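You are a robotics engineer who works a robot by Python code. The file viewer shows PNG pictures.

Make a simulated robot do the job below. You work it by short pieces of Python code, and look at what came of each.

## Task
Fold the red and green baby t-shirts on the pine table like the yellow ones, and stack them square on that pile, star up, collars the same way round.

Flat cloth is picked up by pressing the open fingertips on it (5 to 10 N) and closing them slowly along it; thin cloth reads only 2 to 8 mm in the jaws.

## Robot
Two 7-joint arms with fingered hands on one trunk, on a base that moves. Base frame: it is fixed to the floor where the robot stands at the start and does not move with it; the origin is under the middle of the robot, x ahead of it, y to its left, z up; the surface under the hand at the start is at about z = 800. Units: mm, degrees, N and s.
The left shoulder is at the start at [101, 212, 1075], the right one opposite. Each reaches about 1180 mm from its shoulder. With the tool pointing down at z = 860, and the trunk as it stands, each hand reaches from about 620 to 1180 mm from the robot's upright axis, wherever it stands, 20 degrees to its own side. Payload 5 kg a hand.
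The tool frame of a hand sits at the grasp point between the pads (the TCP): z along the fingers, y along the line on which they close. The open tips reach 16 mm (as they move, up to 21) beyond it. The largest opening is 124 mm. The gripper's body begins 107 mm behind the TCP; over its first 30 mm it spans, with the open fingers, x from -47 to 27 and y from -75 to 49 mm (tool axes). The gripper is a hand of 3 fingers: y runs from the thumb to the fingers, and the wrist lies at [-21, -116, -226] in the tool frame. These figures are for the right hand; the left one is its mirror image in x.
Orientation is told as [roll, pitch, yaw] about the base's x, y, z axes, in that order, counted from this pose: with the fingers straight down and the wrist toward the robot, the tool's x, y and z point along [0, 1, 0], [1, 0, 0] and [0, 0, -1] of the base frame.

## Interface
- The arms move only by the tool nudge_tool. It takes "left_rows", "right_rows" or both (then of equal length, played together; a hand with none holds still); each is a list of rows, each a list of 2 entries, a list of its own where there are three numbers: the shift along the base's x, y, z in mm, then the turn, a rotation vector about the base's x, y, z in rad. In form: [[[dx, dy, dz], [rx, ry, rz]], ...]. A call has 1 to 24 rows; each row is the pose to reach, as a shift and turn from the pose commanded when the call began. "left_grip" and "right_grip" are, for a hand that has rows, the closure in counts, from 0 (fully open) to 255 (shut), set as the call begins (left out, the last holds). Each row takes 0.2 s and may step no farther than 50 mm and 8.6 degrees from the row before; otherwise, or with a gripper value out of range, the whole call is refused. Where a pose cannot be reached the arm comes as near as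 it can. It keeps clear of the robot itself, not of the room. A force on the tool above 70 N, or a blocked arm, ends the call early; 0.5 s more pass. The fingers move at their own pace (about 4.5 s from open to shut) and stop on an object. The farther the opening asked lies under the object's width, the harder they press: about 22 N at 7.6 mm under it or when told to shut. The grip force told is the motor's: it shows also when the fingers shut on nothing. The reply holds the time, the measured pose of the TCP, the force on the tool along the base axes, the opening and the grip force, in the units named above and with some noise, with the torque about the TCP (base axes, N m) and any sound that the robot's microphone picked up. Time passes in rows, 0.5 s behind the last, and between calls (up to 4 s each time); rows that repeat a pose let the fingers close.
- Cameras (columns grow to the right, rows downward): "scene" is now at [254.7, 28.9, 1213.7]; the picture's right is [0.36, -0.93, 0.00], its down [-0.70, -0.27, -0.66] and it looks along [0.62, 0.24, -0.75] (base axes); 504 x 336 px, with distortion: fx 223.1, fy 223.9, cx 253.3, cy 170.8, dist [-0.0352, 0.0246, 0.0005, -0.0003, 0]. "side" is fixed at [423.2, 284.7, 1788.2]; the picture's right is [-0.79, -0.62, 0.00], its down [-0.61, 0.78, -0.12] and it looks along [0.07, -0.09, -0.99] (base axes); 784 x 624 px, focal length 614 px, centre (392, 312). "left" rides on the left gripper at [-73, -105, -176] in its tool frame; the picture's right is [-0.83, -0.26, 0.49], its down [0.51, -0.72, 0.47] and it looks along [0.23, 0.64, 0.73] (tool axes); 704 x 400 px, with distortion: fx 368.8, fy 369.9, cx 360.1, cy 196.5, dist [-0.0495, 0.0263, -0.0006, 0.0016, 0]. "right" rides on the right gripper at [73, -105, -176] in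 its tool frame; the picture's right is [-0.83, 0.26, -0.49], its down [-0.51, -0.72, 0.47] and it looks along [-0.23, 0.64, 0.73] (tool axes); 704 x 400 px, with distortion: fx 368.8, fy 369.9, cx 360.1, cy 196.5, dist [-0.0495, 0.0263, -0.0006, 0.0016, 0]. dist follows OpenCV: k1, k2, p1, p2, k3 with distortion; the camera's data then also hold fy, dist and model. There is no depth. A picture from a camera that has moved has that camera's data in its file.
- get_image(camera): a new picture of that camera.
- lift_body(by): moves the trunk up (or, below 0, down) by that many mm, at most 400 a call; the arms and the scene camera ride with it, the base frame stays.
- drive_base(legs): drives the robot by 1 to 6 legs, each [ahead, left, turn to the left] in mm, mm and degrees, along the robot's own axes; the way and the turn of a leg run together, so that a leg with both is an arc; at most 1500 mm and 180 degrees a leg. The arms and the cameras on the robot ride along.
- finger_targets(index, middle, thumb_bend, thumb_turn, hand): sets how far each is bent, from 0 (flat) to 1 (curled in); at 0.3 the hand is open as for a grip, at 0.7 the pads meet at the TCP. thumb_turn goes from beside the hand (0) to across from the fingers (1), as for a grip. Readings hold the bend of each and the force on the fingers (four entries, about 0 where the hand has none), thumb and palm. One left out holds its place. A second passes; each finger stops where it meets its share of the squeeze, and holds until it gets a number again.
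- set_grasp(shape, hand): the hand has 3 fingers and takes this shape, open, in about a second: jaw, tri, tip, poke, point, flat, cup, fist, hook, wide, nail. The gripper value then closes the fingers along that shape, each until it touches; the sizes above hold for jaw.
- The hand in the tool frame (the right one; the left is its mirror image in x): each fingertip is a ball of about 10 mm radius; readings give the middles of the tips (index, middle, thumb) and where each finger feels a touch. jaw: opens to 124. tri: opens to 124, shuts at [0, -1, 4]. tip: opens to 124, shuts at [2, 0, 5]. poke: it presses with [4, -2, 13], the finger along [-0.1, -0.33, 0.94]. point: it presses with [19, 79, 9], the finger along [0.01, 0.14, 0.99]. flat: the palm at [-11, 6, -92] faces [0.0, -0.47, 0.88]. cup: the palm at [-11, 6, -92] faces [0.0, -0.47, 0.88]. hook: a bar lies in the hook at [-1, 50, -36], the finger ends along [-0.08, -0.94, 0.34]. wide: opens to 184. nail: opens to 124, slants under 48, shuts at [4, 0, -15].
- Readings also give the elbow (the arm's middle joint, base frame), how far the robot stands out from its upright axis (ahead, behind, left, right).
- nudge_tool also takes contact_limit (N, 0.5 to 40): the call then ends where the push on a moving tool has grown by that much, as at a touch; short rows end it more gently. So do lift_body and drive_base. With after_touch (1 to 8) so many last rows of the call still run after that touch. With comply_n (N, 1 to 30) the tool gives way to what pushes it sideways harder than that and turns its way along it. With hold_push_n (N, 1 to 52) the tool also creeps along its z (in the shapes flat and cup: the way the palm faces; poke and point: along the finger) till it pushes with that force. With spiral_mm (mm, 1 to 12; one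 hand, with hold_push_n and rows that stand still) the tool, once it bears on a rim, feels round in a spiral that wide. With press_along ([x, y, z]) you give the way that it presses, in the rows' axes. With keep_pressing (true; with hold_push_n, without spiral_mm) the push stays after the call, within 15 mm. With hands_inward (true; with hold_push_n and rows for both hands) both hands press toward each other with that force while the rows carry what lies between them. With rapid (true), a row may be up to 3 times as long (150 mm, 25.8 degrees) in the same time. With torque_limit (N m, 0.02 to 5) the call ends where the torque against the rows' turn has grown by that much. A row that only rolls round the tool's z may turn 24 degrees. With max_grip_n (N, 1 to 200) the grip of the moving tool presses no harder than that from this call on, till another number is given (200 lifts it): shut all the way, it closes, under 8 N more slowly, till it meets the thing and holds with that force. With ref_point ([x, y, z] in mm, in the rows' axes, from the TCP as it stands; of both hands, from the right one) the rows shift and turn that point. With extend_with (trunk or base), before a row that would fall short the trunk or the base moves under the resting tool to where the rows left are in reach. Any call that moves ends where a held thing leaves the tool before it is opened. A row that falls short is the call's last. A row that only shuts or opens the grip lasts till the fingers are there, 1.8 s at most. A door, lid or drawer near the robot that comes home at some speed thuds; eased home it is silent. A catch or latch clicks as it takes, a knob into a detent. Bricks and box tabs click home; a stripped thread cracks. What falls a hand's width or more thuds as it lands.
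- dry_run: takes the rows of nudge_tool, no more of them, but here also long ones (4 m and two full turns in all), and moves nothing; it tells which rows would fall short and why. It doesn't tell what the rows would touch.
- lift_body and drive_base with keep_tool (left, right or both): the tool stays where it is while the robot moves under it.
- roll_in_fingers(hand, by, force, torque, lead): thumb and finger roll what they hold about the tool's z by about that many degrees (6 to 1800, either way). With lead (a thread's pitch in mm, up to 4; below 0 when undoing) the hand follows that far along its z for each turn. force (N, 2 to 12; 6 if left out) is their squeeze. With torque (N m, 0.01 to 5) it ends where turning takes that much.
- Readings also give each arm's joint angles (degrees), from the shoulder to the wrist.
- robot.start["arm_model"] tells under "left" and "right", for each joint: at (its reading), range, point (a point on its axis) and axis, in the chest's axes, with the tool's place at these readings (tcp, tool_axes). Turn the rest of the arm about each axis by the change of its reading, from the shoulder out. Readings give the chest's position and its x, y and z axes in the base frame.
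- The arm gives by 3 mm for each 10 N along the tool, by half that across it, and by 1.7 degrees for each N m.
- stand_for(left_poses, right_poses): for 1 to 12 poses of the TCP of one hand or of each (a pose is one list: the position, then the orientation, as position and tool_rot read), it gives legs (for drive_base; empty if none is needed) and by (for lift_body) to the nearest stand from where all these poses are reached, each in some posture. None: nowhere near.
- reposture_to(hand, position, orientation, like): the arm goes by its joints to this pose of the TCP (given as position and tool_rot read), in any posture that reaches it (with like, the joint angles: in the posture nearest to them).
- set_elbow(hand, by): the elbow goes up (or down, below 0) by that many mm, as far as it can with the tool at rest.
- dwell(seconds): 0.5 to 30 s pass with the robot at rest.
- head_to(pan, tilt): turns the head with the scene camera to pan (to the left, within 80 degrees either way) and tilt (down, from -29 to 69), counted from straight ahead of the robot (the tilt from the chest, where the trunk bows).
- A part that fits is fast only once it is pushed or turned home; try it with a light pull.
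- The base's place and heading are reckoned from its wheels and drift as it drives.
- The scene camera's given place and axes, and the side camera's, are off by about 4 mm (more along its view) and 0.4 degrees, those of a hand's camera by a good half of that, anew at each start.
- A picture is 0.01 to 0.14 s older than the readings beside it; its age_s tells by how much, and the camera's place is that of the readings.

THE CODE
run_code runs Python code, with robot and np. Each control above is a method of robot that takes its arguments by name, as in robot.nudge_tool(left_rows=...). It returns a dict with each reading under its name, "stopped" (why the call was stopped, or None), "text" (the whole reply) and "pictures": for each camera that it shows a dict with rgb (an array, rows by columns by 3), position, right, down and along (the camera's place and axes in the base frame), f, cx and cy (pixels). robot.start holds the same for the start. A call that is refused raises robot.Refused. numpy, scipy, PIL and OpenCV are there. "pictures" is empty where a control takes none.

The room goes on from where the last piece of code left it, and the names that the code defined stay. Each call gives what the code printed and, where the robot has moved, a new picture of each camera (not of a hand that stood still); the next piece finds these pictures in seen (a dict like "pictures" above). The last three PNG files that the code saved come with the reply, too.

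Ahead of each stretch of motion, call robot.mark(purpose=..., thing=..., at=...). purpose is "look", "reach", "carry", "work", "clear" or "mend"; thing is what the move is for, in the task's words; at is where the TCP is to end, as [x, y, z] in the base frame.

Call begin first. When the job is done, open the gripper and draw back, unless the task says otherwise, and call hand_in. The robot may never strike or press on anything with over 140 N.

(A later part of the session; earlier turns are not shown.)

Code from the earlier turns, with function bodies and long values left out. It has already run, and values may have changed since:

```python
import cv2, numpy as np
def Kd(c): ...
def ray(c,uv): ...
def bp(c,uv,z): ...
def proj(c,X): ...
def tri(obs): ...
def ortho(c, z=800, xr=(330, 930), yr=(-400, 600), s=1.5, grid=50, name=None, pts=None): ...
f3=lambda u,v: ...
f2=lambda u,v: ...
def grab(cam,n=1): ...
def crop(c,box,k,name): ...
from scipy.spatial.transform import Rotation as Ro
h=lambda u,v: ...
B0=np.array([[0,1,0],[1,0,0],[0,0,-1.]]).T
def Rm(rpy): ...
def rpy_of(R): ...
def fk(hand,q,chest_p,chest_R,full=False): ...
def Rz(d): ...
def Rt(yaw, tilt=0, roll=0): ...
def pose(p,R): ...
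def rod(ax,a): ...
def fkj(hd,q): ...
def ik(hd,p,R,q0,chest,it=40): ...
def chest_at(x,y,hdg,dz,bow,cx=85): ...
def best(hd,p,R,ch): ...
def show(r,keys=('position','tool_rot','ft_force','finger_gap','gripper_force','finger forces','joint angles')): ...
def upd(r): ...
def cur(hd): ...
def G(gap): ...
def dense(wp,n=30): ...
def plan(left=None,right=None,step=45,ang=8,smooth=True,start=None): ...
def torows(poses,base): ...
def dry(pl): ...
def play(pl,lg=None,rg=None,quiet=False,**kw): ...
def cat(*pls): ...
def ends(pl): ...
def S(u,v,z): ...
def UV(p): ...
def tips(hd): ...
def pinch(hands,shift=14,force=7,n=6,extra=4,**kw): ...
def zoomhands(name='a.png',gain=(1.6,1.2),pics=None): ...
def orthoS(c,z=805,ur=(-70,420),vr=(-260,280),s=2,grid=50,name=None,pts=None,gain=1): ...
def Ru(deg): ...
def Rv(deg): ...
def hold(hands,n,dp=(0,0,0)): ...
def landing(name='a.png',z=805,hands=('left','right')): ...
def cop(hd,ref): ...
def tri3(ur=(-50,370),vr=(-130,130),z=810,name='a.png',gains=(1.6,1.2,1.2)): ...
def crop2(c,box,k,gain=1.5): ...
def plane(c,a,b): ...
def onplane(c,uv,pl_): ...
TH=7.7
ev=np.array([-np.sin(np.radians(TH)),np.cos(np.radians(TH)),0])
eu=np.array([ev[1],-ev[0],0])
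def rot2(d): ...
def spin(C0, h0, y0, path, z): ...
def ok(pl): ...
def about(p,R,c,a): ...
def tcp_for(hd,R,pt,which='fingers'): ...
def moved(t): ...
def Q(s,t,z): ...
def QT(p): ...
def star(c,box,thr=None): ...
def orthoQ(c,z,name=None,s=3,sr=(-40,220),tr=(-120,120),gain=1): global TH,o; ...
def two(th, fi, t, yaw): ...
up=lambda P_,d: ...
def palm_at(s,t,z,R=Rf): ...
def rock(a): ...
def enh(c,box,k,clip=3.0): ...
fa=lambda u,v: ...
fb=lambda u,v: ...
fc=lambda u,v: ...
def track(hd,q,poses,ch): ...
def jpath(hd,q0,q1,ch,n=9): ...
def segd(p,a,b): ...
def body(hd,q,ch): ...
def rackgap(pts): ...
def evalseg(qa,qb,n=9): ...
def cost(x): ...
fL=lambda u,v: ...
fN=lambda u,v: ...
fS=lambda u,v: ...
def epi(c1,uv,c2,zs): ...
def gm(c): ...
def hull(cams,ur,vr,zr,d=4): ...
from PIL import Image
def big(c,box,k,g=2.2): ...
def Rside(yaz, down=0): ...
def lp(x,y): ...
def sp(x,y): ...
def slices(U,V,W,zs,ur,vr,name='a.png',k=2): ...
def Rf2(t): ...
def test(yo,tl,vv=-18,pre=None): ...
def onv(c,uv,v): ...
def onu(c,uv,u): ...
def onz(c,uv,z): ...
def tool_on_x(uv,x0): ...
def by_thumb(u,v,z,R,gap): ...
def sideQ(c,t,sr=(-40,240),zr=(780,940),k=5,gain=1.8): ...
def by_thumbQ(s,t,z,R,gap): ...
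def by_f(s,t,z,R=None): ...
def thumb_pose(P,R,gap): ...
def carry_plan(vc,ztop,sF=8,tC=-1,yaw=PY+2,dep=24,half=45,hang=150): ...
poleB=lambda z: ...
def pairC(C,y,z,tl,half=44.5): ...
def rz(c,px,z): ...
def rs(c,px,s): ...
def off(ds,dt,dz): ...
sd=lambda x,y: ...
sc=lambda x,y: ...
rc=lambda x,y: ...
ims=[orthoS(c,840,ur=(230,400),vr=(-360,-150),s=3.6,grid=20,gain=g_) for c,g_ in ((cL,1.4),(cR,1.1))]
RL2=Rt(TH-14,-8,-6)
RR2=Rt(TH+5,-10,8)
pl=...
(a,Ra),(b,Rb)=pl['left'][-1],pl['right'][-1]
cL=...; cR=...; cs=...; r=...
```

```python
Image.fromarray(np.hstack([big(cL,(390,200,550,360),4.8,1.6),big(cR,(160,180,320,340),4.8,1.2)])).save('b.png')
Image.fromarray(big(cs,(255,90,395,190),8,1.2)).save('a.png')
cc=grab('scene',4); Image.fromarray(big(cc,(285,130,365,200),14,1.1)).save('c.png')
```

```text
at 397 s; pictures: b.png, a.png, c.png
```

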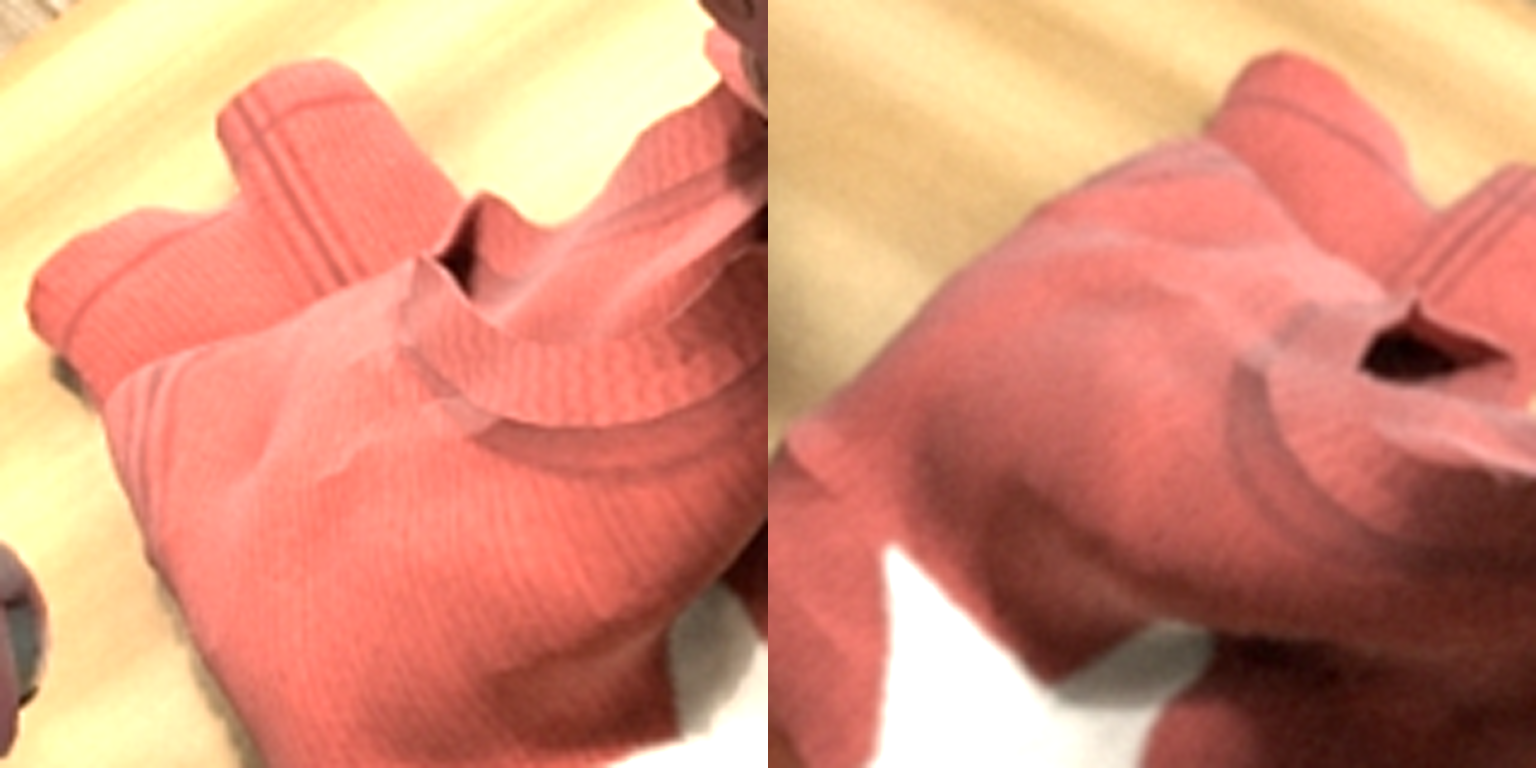

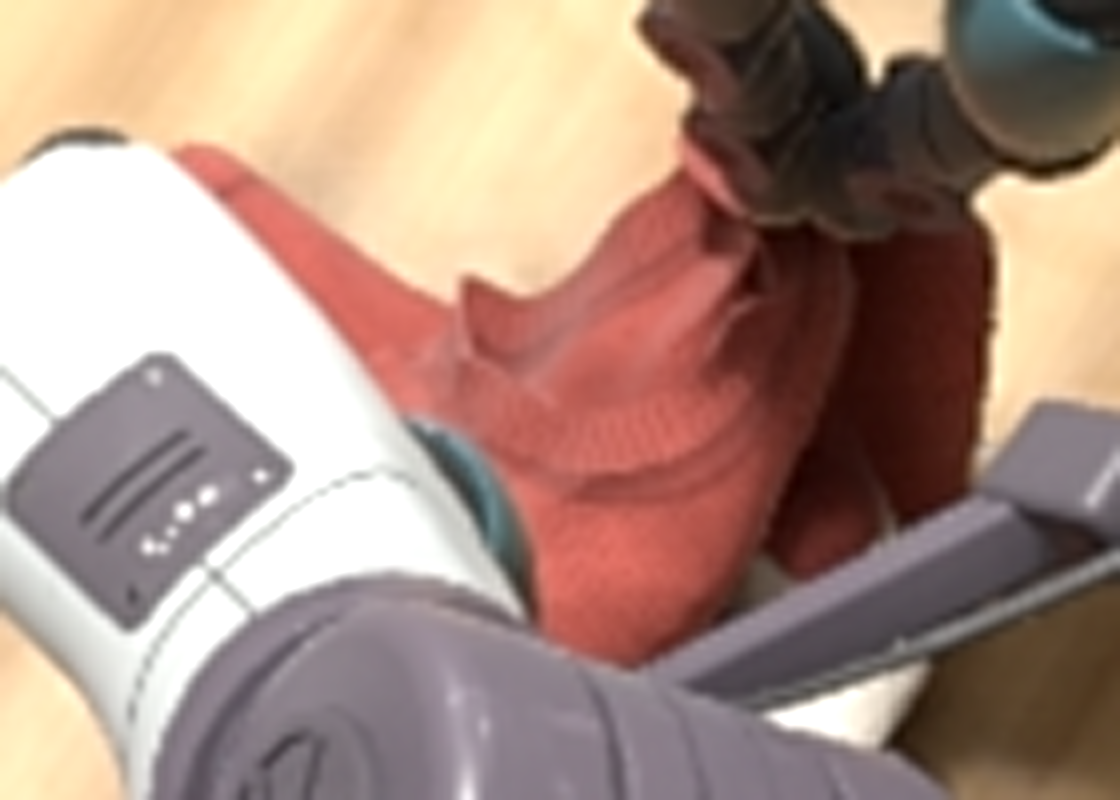

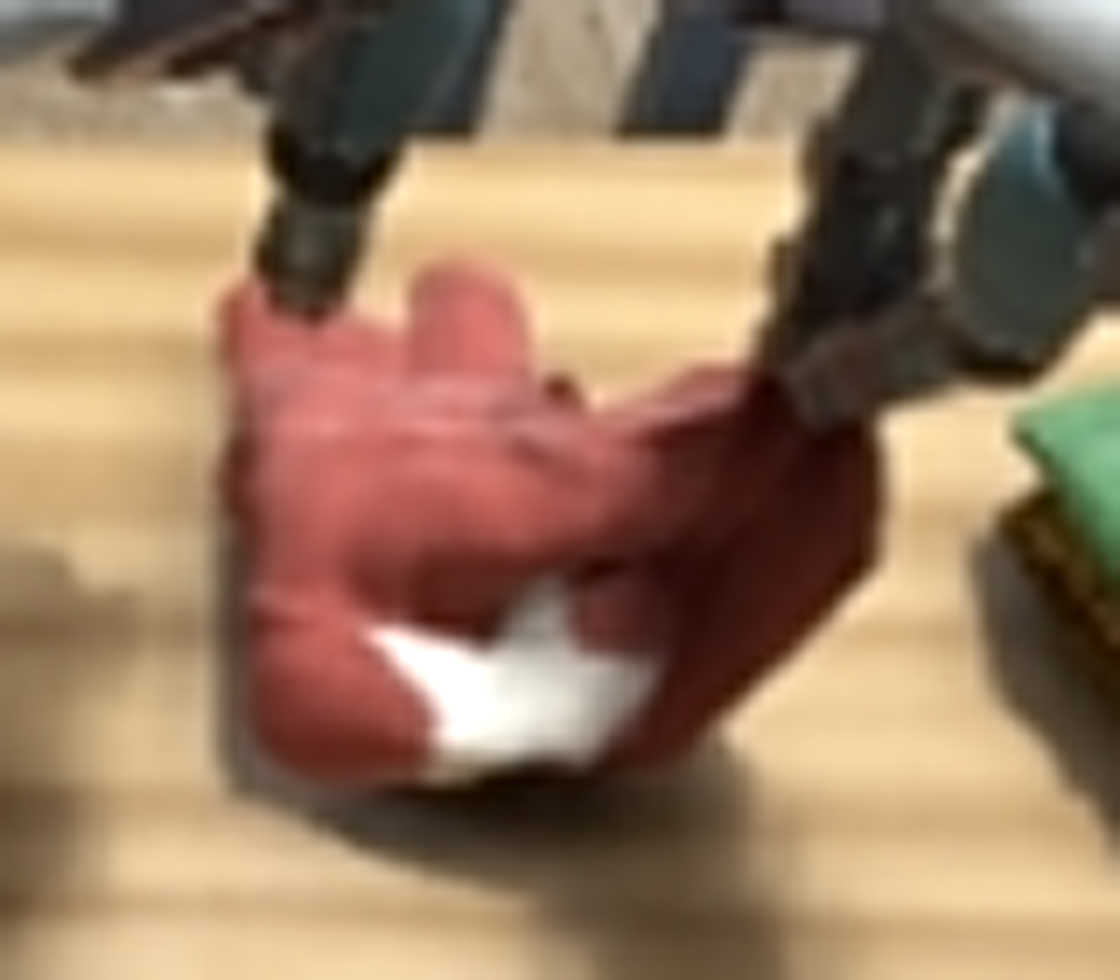

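```python
lc=lambda x,y:(cL,(390+x/4.8-.4,200+y/4.8-.4)); rc=lambda x,y:(cR,(160+(x-768)/4.8-.4,180+y/4.8-.4)); sd=lambda x,y:(cs,(255+x/8-.44,90+y/8-.44))
for nm,obs in (('collar tip',[lc(480,193),rc(1418,302)]),('collar tip s',[lc(480,193),sd(467,278)]),('collar tip rs',[rc(1418,302),sd(467,278)]),('band corner',[lc(420,255),rc(1310,308)]),('band corner s',[lc(420,255),sd(450,335)]),('sleeve seam',[lc(170,358),rc(1225,152)]),('bump',[lc(240,497),rc(1030,245)]),('band2',[lc(435,405),rc(1240,360)]),('hem seam',[lc(243,95),rc(1520,168)])):
    X,e=tri(obs); print(nm,UV(X).round(0),X[2],e)
print(UV(cL['position']),cL['position'][2],UV(cR['position']),cR['position'][2])
```

```text
collar tip [ 260. -281.] 925.4 [4.6 4.6]
collar tip s [ 319. -303.] 837.0 [4. 4.]
collar tip rs [ 300. -281.] 876.9 [6.3 6.3]
band corner [ 259. -269.] 919.3 [7.3 7.3]
band corner s [ 314. -287.] 841.3 [1.8 1.8]
sleeve seam [ 303. -237.] 879.1 [1.7 1.7]
bump [ 257. -229.] 901.6 [6.2 6.2]
band2 [ 256. -261.] 897.5 [2.8 2.8]
hem seam [ 352. -281.] 862.1 [2.7 2.7]
[ 130.114657   -224.91844316] 1141.3 [ 102.96795944 -286.13312123] 1109.4
at 397 s; pictures: none, as the robot has not moved
```

```python
def sh(c,du,dv,dz=0):
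    c=dict(c); c['position']=np.array(c['position'],float)+eu*du+ev*dv+np.array([0,0,dz]); return c
cL2=sh(cL,4,7,-2); cs2=sh(cs,0,-5)
lc=lambda x,y:(cL2,(390+x/4.8-.4,200+y/4.8-.4)); sd=lambda x,y:(cs2,(255+x/8-.44,90+y/8-.44))
for nm,obs in (('collar tip',[lc(480,193),rc(1418,302)]),('collar tip s',[lc(480,193),sd(467,278)]),('collar tip 3',[lc(480,193),rc(1418,302),sd(467,278)]),('band corner',[lc(420,255),rc(1310,308)]),('band corner s',[lc(420,255),sd(450,335)]),('sleeve seam',[lc(170,358),rc(1225,152)]),('bump',[lc(240,497),rc(1030,245)]),('band2',[lc(435,405),rc(1240,360)]),('hem seam',[lc(243,95),rc(1520,168)])):
    X,e=tri(obs); print(nm,UV(X).round(0),X[2],e)
ims=[orthoS(c,z,ur=(180,390),vr=(-360,-180),s=2.8,grid=20,gain=g_) for z in (880,) for c,g_ in ((cL2,1.5),(cR,1.2),(cs2,1.2))]
ims2=[orthoS(c,z,ur=(180,390),vr=(-360,-180),s=2.8,grid=20,gain=g_) for z in (850,) for c,g_ in ((cL2,1.5),(cR,1.2),(cs2,1.2))]
Image.fromarray(np.vstack([np.hstack(ims),np.hstack(ims2)])).save('a.png')
```

```text
collar tip [ 277. -279.] 903.6 [3.9 3.9]
collar tip s [ 310. -296.] 857.9 [1.6 1.6]
collar tip 3 [ 295. -284.] 884.3 [3.4 8.8 7.8]
band corner [ 276. -266.] 896.8 [7. 7.]
band corner s [ 303. -280.] 867.1 [3.4 3.4]
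sleeve seam [ 322. -231.] 855.5 [0.8 0.8]
bump [ 273. -223.] 879.3 [5.9 5.9]
band2 [ 272. -258.] 873.6 [2.1 2.1]
hem seam [ 377. -280.] 835.6 [1.6 1.6]
at 397 s; pictures: a.png
```

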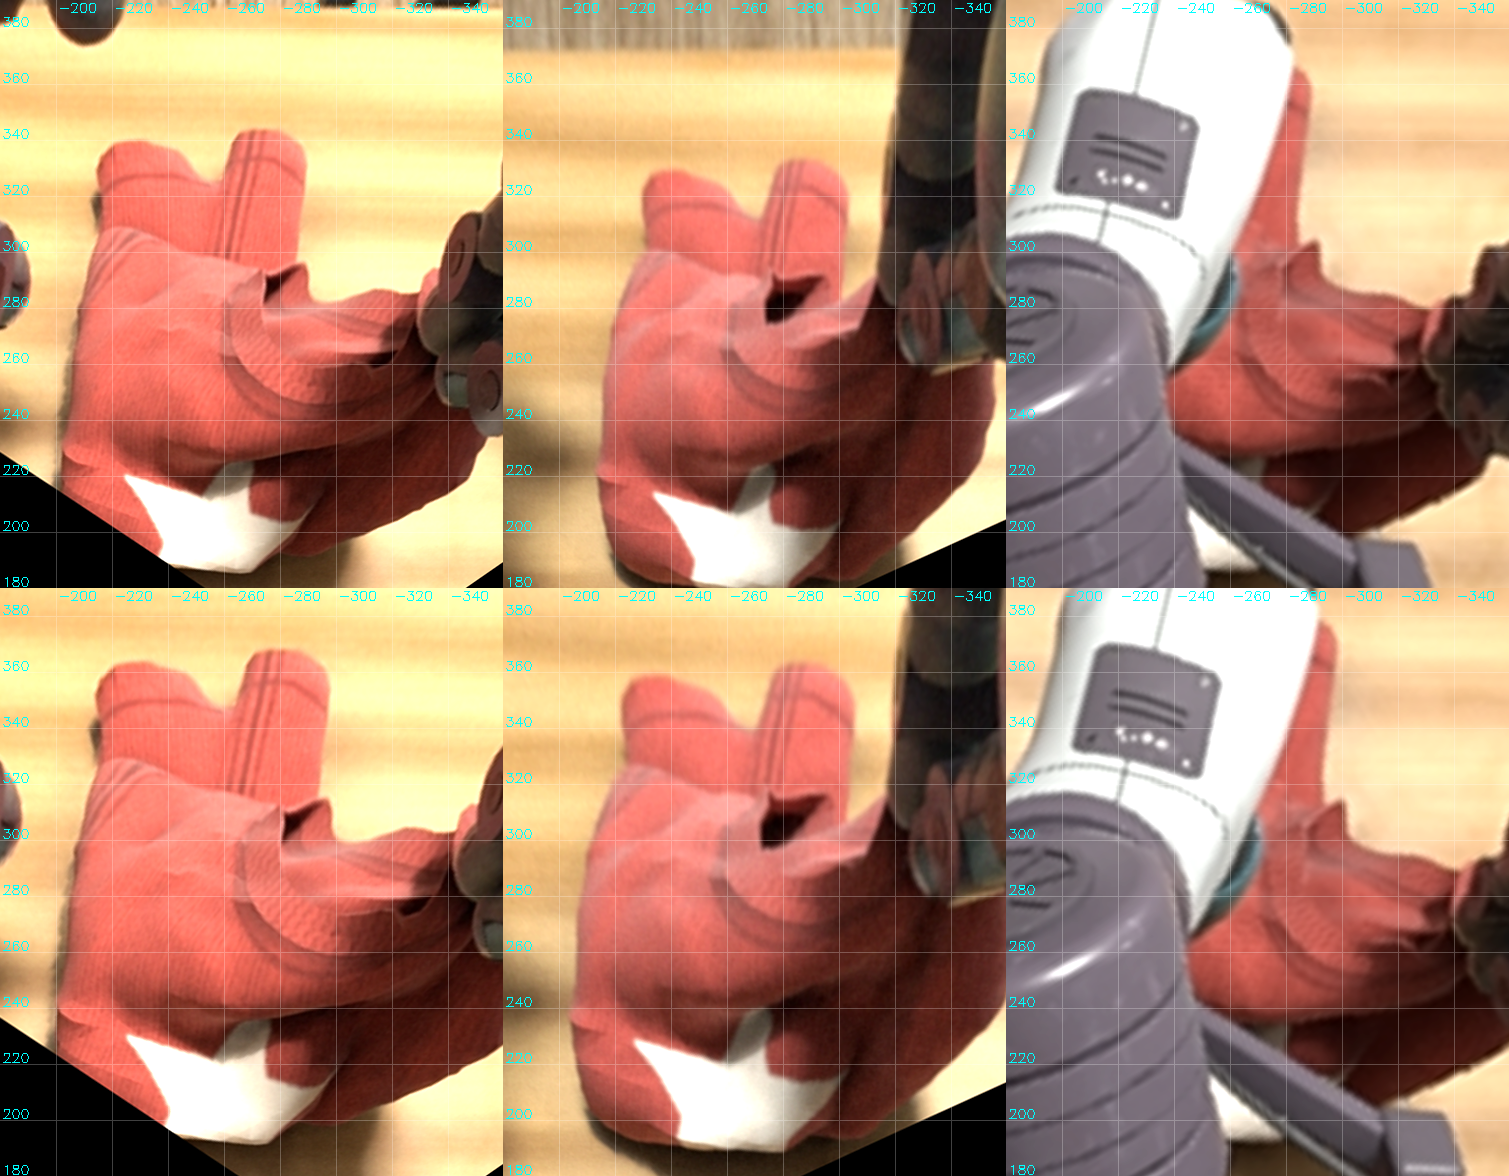

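```python
RR3=Rt(TH+10,-25,0); RL3=Rt(TH-10,-25,-25)
WR=[(S(232,-300,1060),Rt(TH+6,-15,5)),(S(235,-200,1180),Rt(TH+8,-22,2)),(S(240,-70,1195),RR3)]
WL=[(S(250,-110,1050),Rt(TH-14,-14,-12)),(S(235,30,1120),Rt(TH-12,-22,-20)),(S(230,130,1130),RL3)]
pl=plan(left=WL,right=WR,step=36)
for (a,Ra),(b,Rb) in zip(pl['left'],pl['right']):
    ca=a+Ra@np.array([-73,-105,-176]); cb=b+Rb@np.array([73,-105,-176])
    print(round(np.linalg.norm(ca-cb)),end=' ')
if ok(pl):
    robot.mark(purpose='mend',thing='red t-shirt',at=WR[-1][0].round().tolist())
    r=play(pl,lg=G(60))
    cL=grab('left',3); cR=grab('right',3); cs=grab('side',3); cc=grab('scene',3)
    Image.fromarray(big(cc,(170,40,370,240),5,1.1)).save('a.png')
```

```text
93 114 137 156 171 186 200 213 215 211 207 203 dry: every row is in reach
left fingertips at the last pose, as now bent (base frame): [[665.0, 438.0, 1143.0], [671.0, 461.0, 1134.0], [608.0, 449.0, 1113.0]]
right fingertips at the last pose, as now bent (base frame): [[677.0, 259.0, 1192.0], [683.0, 240.0, 1194.0], [666.0, 249.0, 1189.0]]
t 400.3 stopped None
  left position=[636.3, 451.1, 1130.5] tool_rot=[-25.2, -25.1, -2.3] ft_force=[-0.5, -0.3, 0.1] finger_gap=57.5 gripper_force=0.0 finger forces=[0.1, 0.0, 0.1, 0.0, 0.0, 0.0] joint angles=[64.9, 62.8, -50.0, 126.3, 42.1, -41.8, 61.3]
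  right position=[673.1, 254.4, 1195.4] tool_rot=[-0.2, -24.9, 18.0] ft_force=[0.2, -0.4, -1.1] finger_gap=0.0 gripper_force=21.8 finger forces=[0.0, 0.0, 0.1, 0.0, 0.1, 0.1] joint angles=[68.9, 33.9, -41.7, 129.0, 22.7, -90.3, 47.3]
at 402 s; pictures: scene, right, left, side, a.png
```

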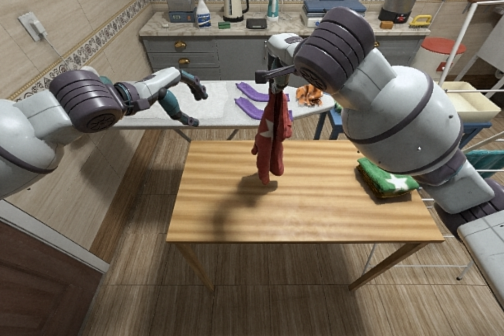

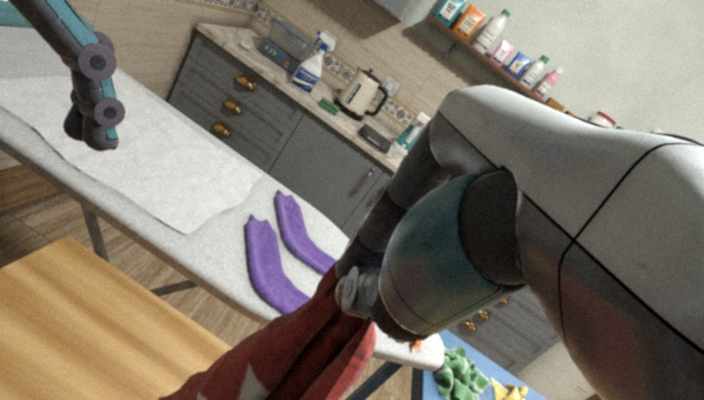

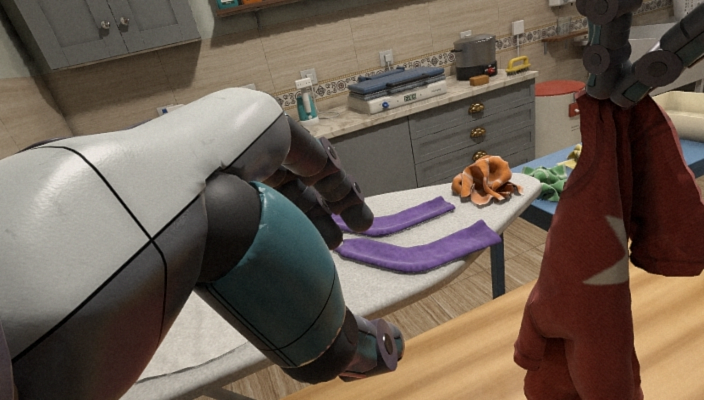

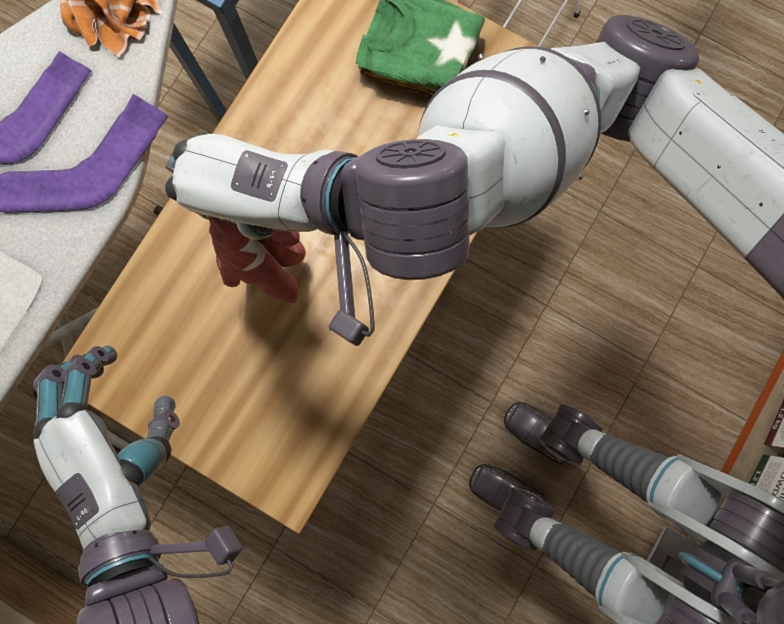

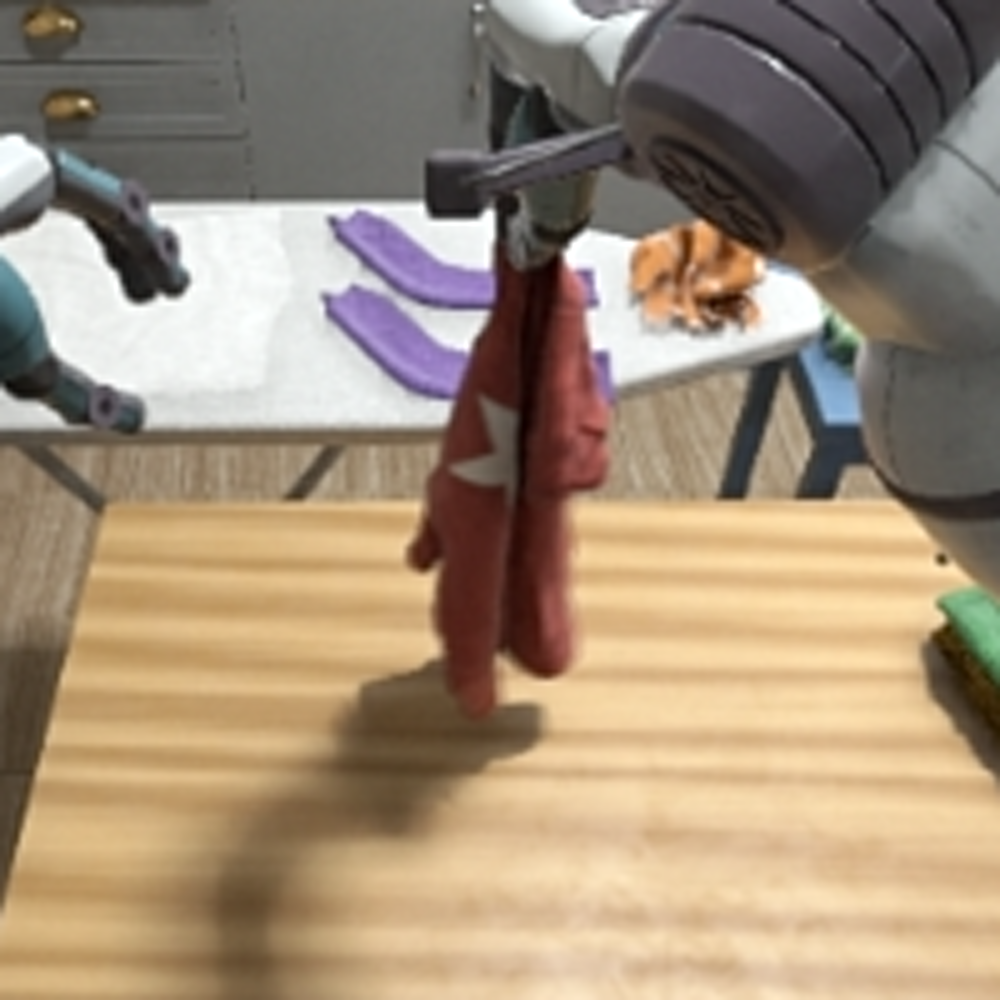

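```python
cL=grab('left',4); cR=grab('right',3); cs=grab('side',4); cc=grab('scene',6)
Image.fromarray(big(cL,(480,70,704,400),4,2.4)).save('a.png')
Image.fromarray(big(cs,(190,195,320,315),9,1.8)).save('b.png')
Image.fromarray(big(cc,(235,80,305,195),10,1.6)).save('c.png')
print(UV(cL['position']),cL['position'][2])
```

```text
[ 59.22164824 170.2433355 ] 1258.1
at 405 s; pictures: a.png, b.png, c.png
```

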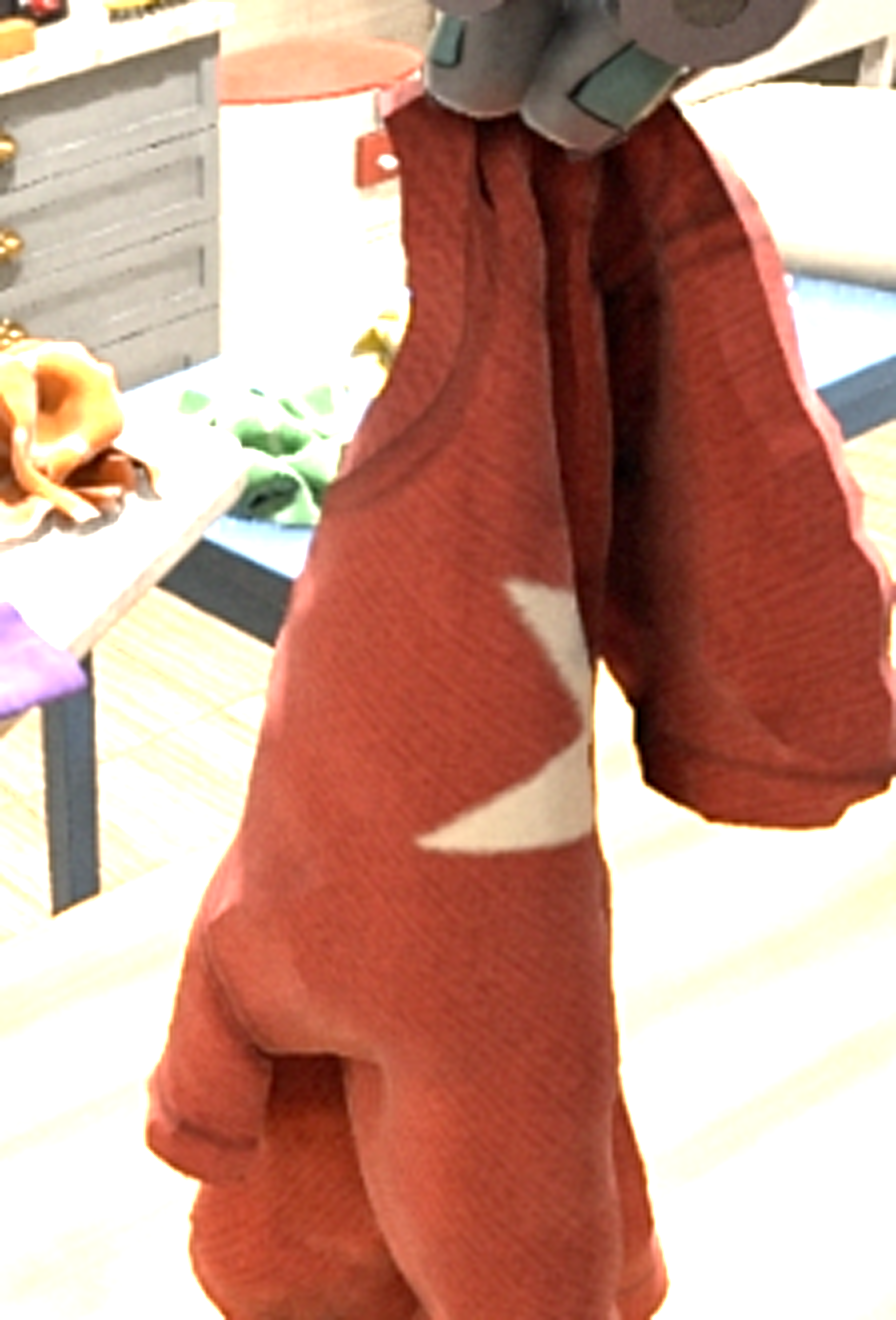

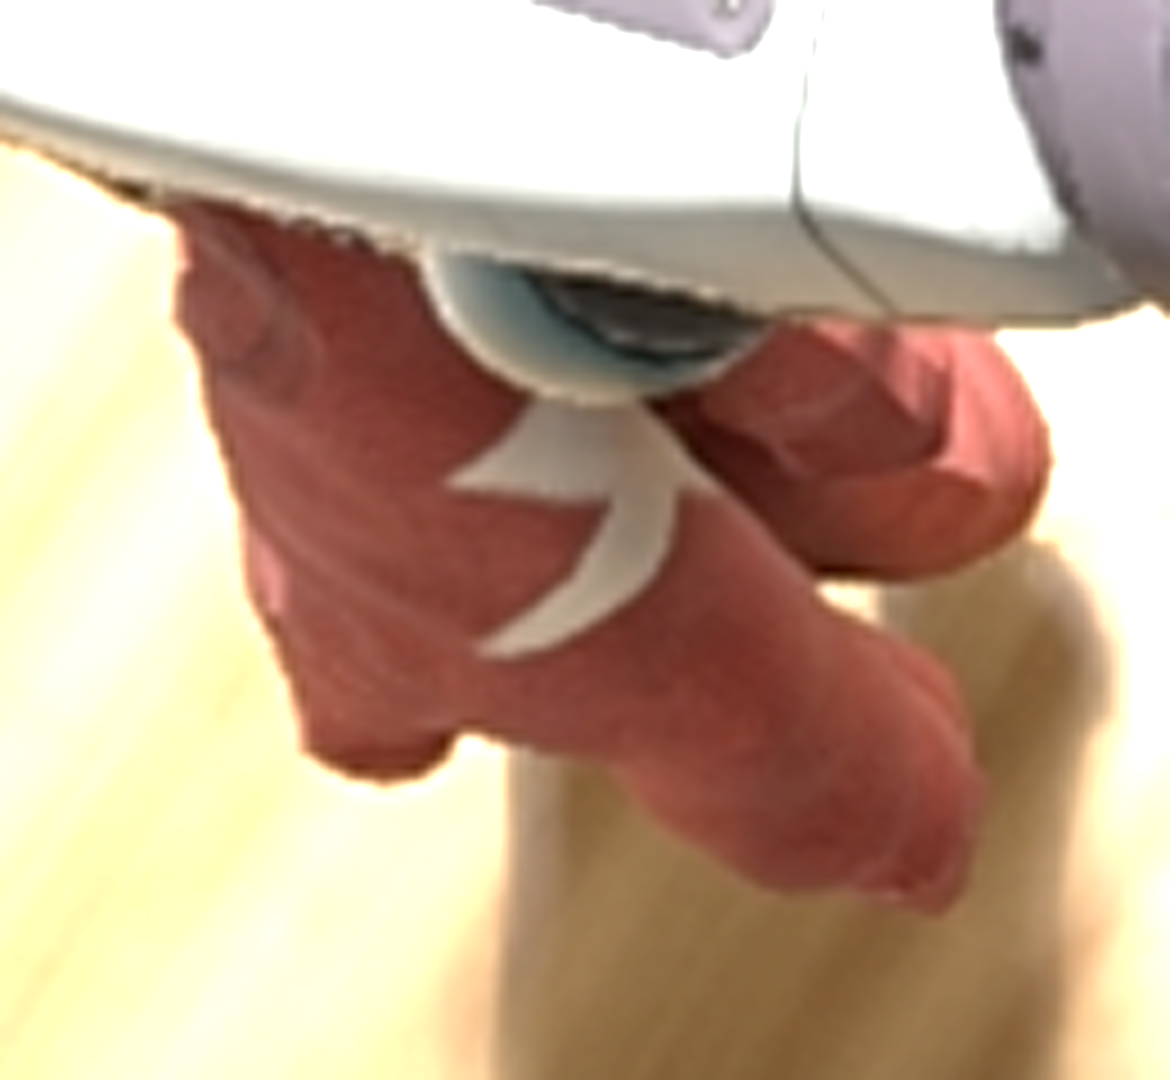

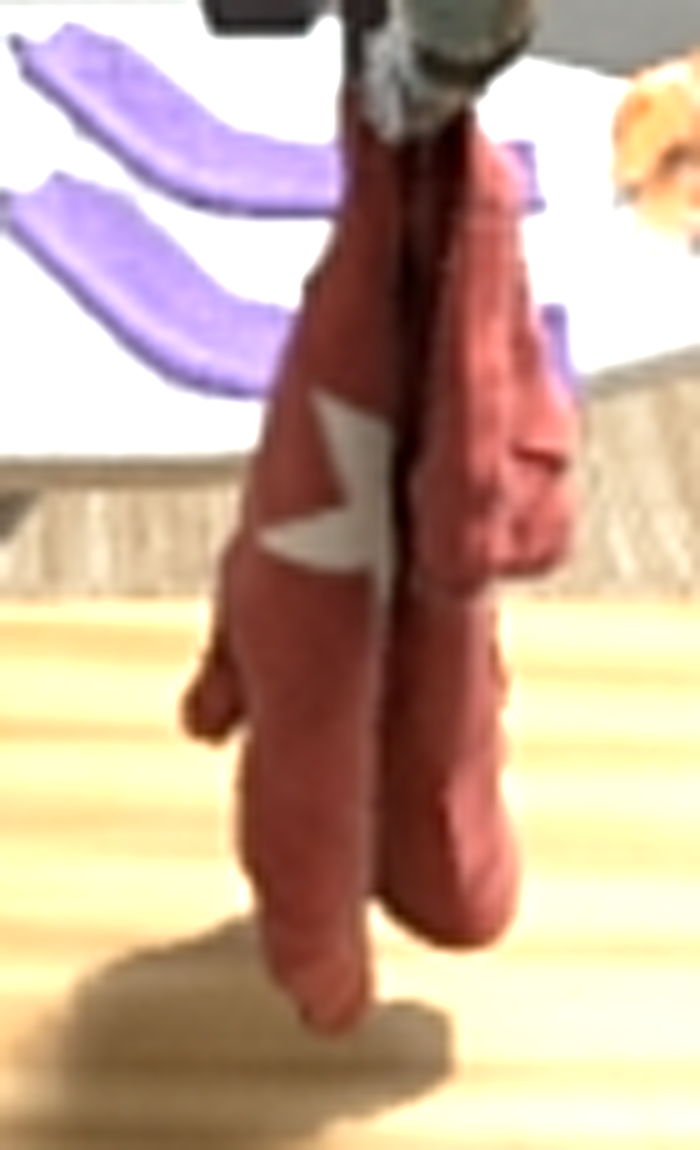

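```python
lc=lambda x,y:(cL,(480+x/4-.38,70+y/4-.38)); sd=lambda x,y:(cs,(190+x/9-.44,195+y/9-.44)); sc=lambda x,y:(cc,(235+x/10-.45,80+y/10-.45))
for nm,obs in (('star top',[lc(500,578),sd(445,485),sc(312,390)]),('star L',[lc(413,845),sd(475,655),sc(256,540)]),('cuff low',[lc(225,1180),sd(400,780),sc(215,742)]),('cuff left',[lc(148,1135),sd(305,748),sc(183,712)]),('cuff near',[lc(258,1150),sd(452,745)]),('sleeve seam',[lc(208,935),sd(280,625)]),('armpit',[lc(345,1058),sd(480,735)]),('collar L',[lc(330,490),sd(225,410),sc(305,290)]),('R cuff',[lc(780,825),sc(455,595)]),('hem L',[sd(935,905),sc(330,1035)])):
    X,e=tri(obs); print(nm,UV(X).round(0),X[2],e)
for nm,px in (('Rthumb',(590,110)),('Rindex',(480,70))):
    c,p=lc(*px); T=tips('right'); print(nm,[np.round(proj(cL,t)-np.array(p),1).tolist() for t in T])
```

```text
star top [218. -46.] 1110.1 [4.2 3.6 3.5]
star L [220. -32.] 1056.5 [4.  3.8 3.3]
cuff low [253. -18.] 940.2 [6.  6.4 0.7]
cuff left [269. -11.] 940.3 [4.6 4.9 4.8]
cuff near [248. -26.] 949.7 [4.2 4.2]
sleeve seam [264. -27.] 1002.6 [3. 3.]
armpit [230. -28.] 994.8 [5.4 5.4]
collar L [247. -41.] 1119.6 [3.3 0.4 3.4]
R cuff [186. -82.] 1061.2 [3.9 3.9]
hem L [196. -52.] 850.0 [7.2 7.2]
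Rthumb [[-34.3, -13.8], [-18.9, -20.7], [-10.6, -10.3]]
Rindex [[-6.8, -3.8], [8.6, -10.7], [16.9, -0.3]]
at 405 s; pictures: none, as the robot has not moved
```

```python
def Rw(yaw,tilt,lean):
    # lean about the closing direction's horizontal axis, applied after tilt
    return Rz(yaw)@Ro.from_euler('x',lean,degrees=True).as_matrix()@Ro.from_euler('y',tilt,degrees=True).as_matrix()@B0
RL4=Rw(TH-12,-12,-52)
print(np.round([RL4[:,i]@np.stack([eu,ev,[0,0,1]],1) for i in range(3)],2))
tgt=S(263,-24,962)
pre=tgt-RL4[:,2]*70
pl=plan(left=[(pre,RL4)],step=36)
print(UV(pre),pre[2])
if ok(pl) and ok(cat(pl,plan(left=[(tgt,RL4)],start=ends(pl)))):
    robot.mark(purpose='mend',thing='red t-shirt',at=tgt.round().tolist())
    cL0=cL
    r=play(pl,lg=G(56))
    cL=grab('left',3); cs=grab('side',3); cc=grab('scene',3)
    Image.fromarray(big(cL,(250,0,704,400),3,2.2)).save('a.png')
```

```text
[[ 0.13  0.6  -0.79]
 [ 0.99 -0.04  0.13]
 [ 0.04 -0.8  -0.6 ]]
[259.98216719  31.80221292] 1004.1545456467819
dry: every row is in reach
left fingertips at the last pose, as now bent (base frame): [[718.0, 350.0, 1013.0], [720.0, 365.0, 994.0], [641.0, 349.0, 997.0]]
dry: every row is in reach
left fingertips at the last pose, as now bent (base frame): [[729.0, 295.0, 971.0], [730.0, 310.0, 951.0], [651.0, 294.0, 954.0]]
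t 406.7 stopped None
  left position=[679.9, 355.3, 1004.1] tool_rot=[-52.6, -7.4, 5.3] ft_force=[-0.9, 0.0, 1.0] finger_gap=55.8 gripper_force=0.0 finger forces=[0.1, 0.0, 0.0, 0.0, 0.0, 0.0] joint angles=[57.9, 48.9, -54.4, 110.1, 53.3, -29.1, 66.6]
  right position=[673.0, 254.5, 1195.4] tool_rot=[-0.2, -24.9, 18.0] ft_force=[0.1, -0.2, -0.8] finger_gap=0.0 gripper_force=22.1 finger forces=[0.0, 0.0, 0.1, 0.0, 0.0, 0.0] joint angles=[68.8, 33.9, -41.8, 129.0, 22.7, -90.3, 47.3]
at 407 s; pictures: scene, left, side, a.png
```

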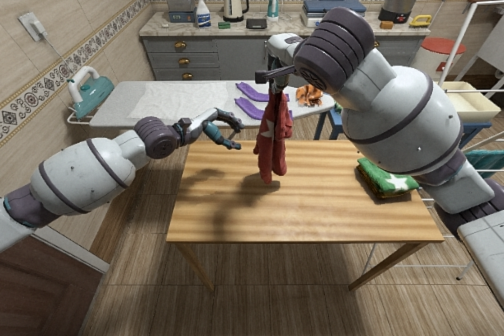

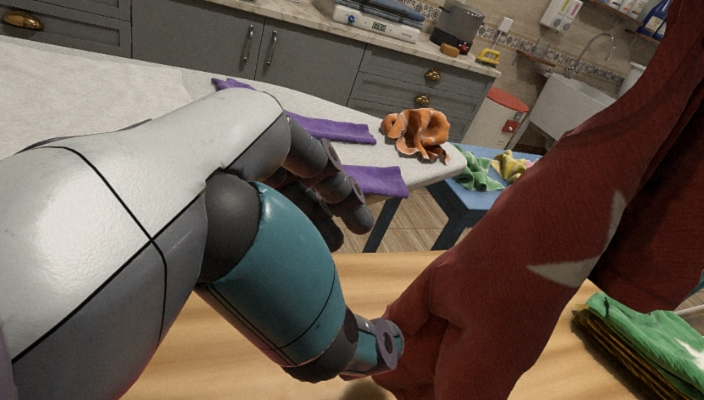

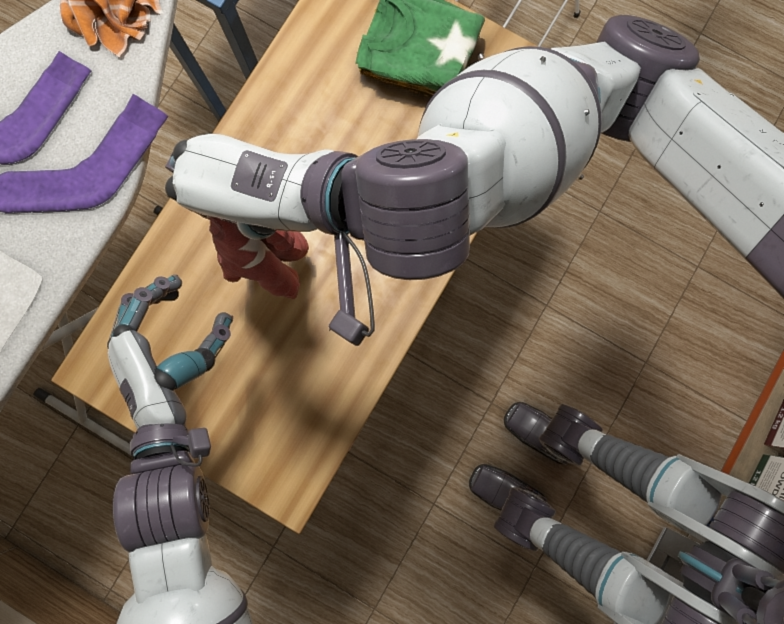

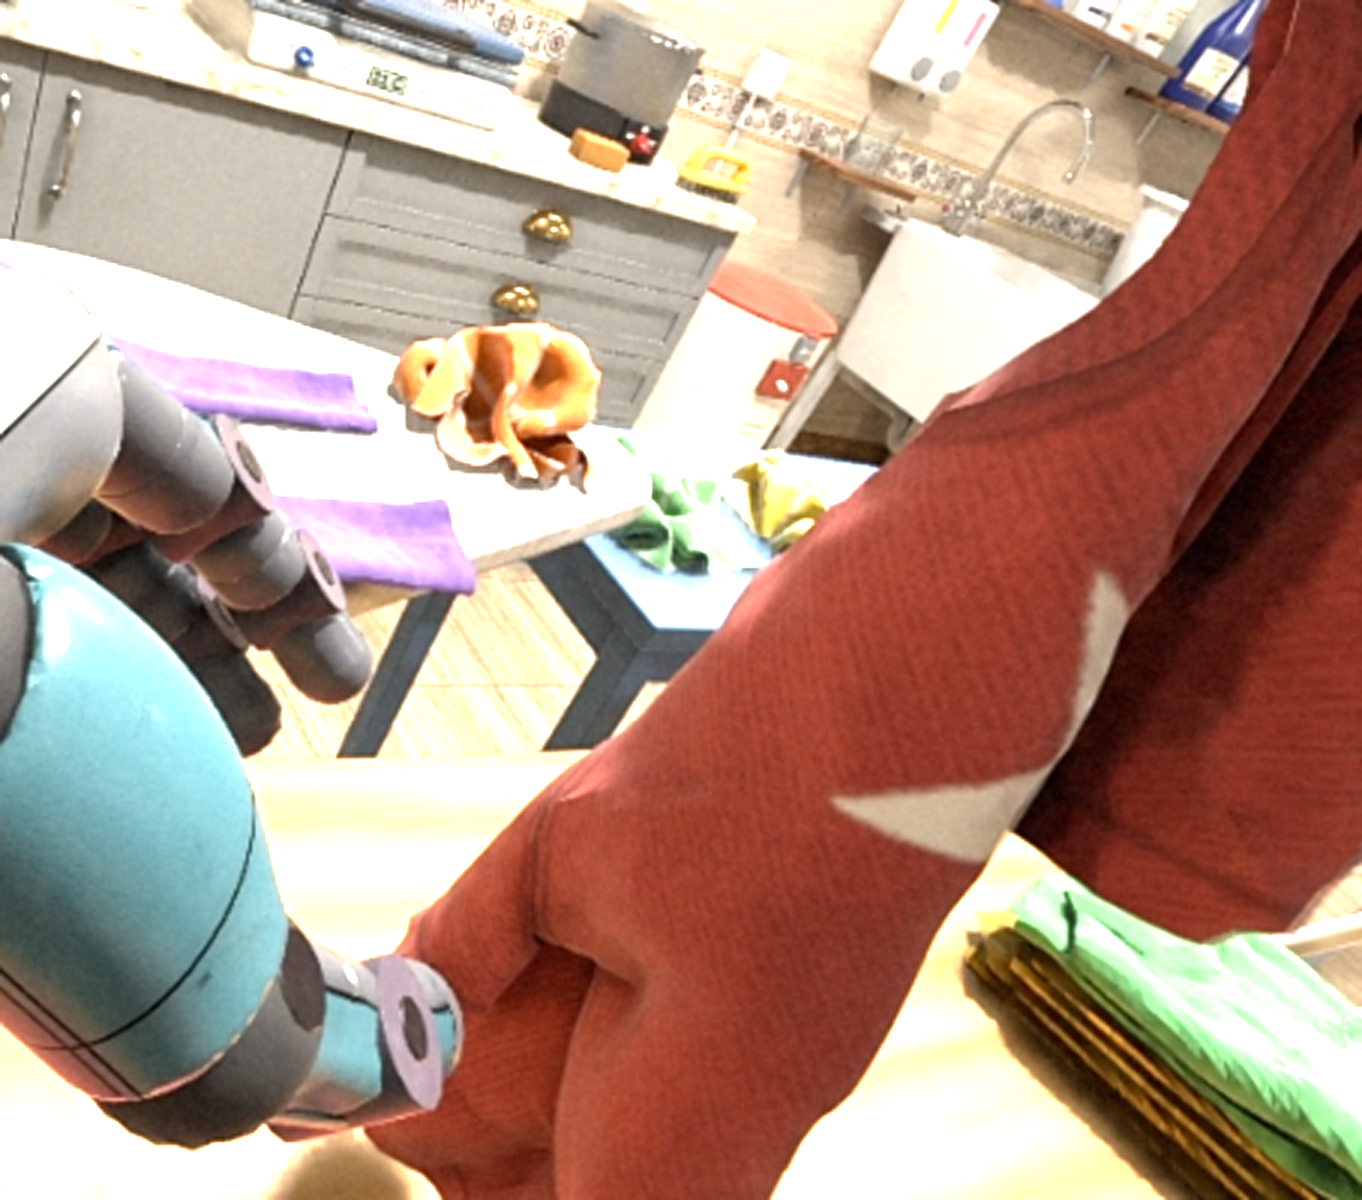

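```python
def overlay(c,box,k,g,pts,cols=None):
    im=big(c,box,k,g).copy()
    for i,P in enumerate(pts):
        u=(proj(c,P)+.5-np.array(box[:2]))*k
        dist=np.linalg.norm(np.array(P)-c['position']); rad=int(10*c['f']/dist*k)
        cv2.circle(im,(int(u[0]),int(u[1])),rad,(cols[i] if cols else (0,255,255)),2)
    return im
T0=tips('left'); T1=T0+(tgt-cur('left')[0]); pts=list(T0)+list(T1); cols=[(0,255,0)]*3+[(0,255,255)]*3
cs=grab('side',4); cc=grab('scene',6)
Image.fromarray(overlay(cs,(140,200,320,350),7,1.6,pts,cols)).save('a.png')
Image.fromarray(overlay(cc,(205,95,305,190),11,1.5,pts,cols)).save('b.png')
Image.fromarray(overlay(cL,(280,170,560,400),4,2.2,pts,cols)).save('c.png')
```

```text
at 407 s; pictures: a.png, b.png, c.png
```

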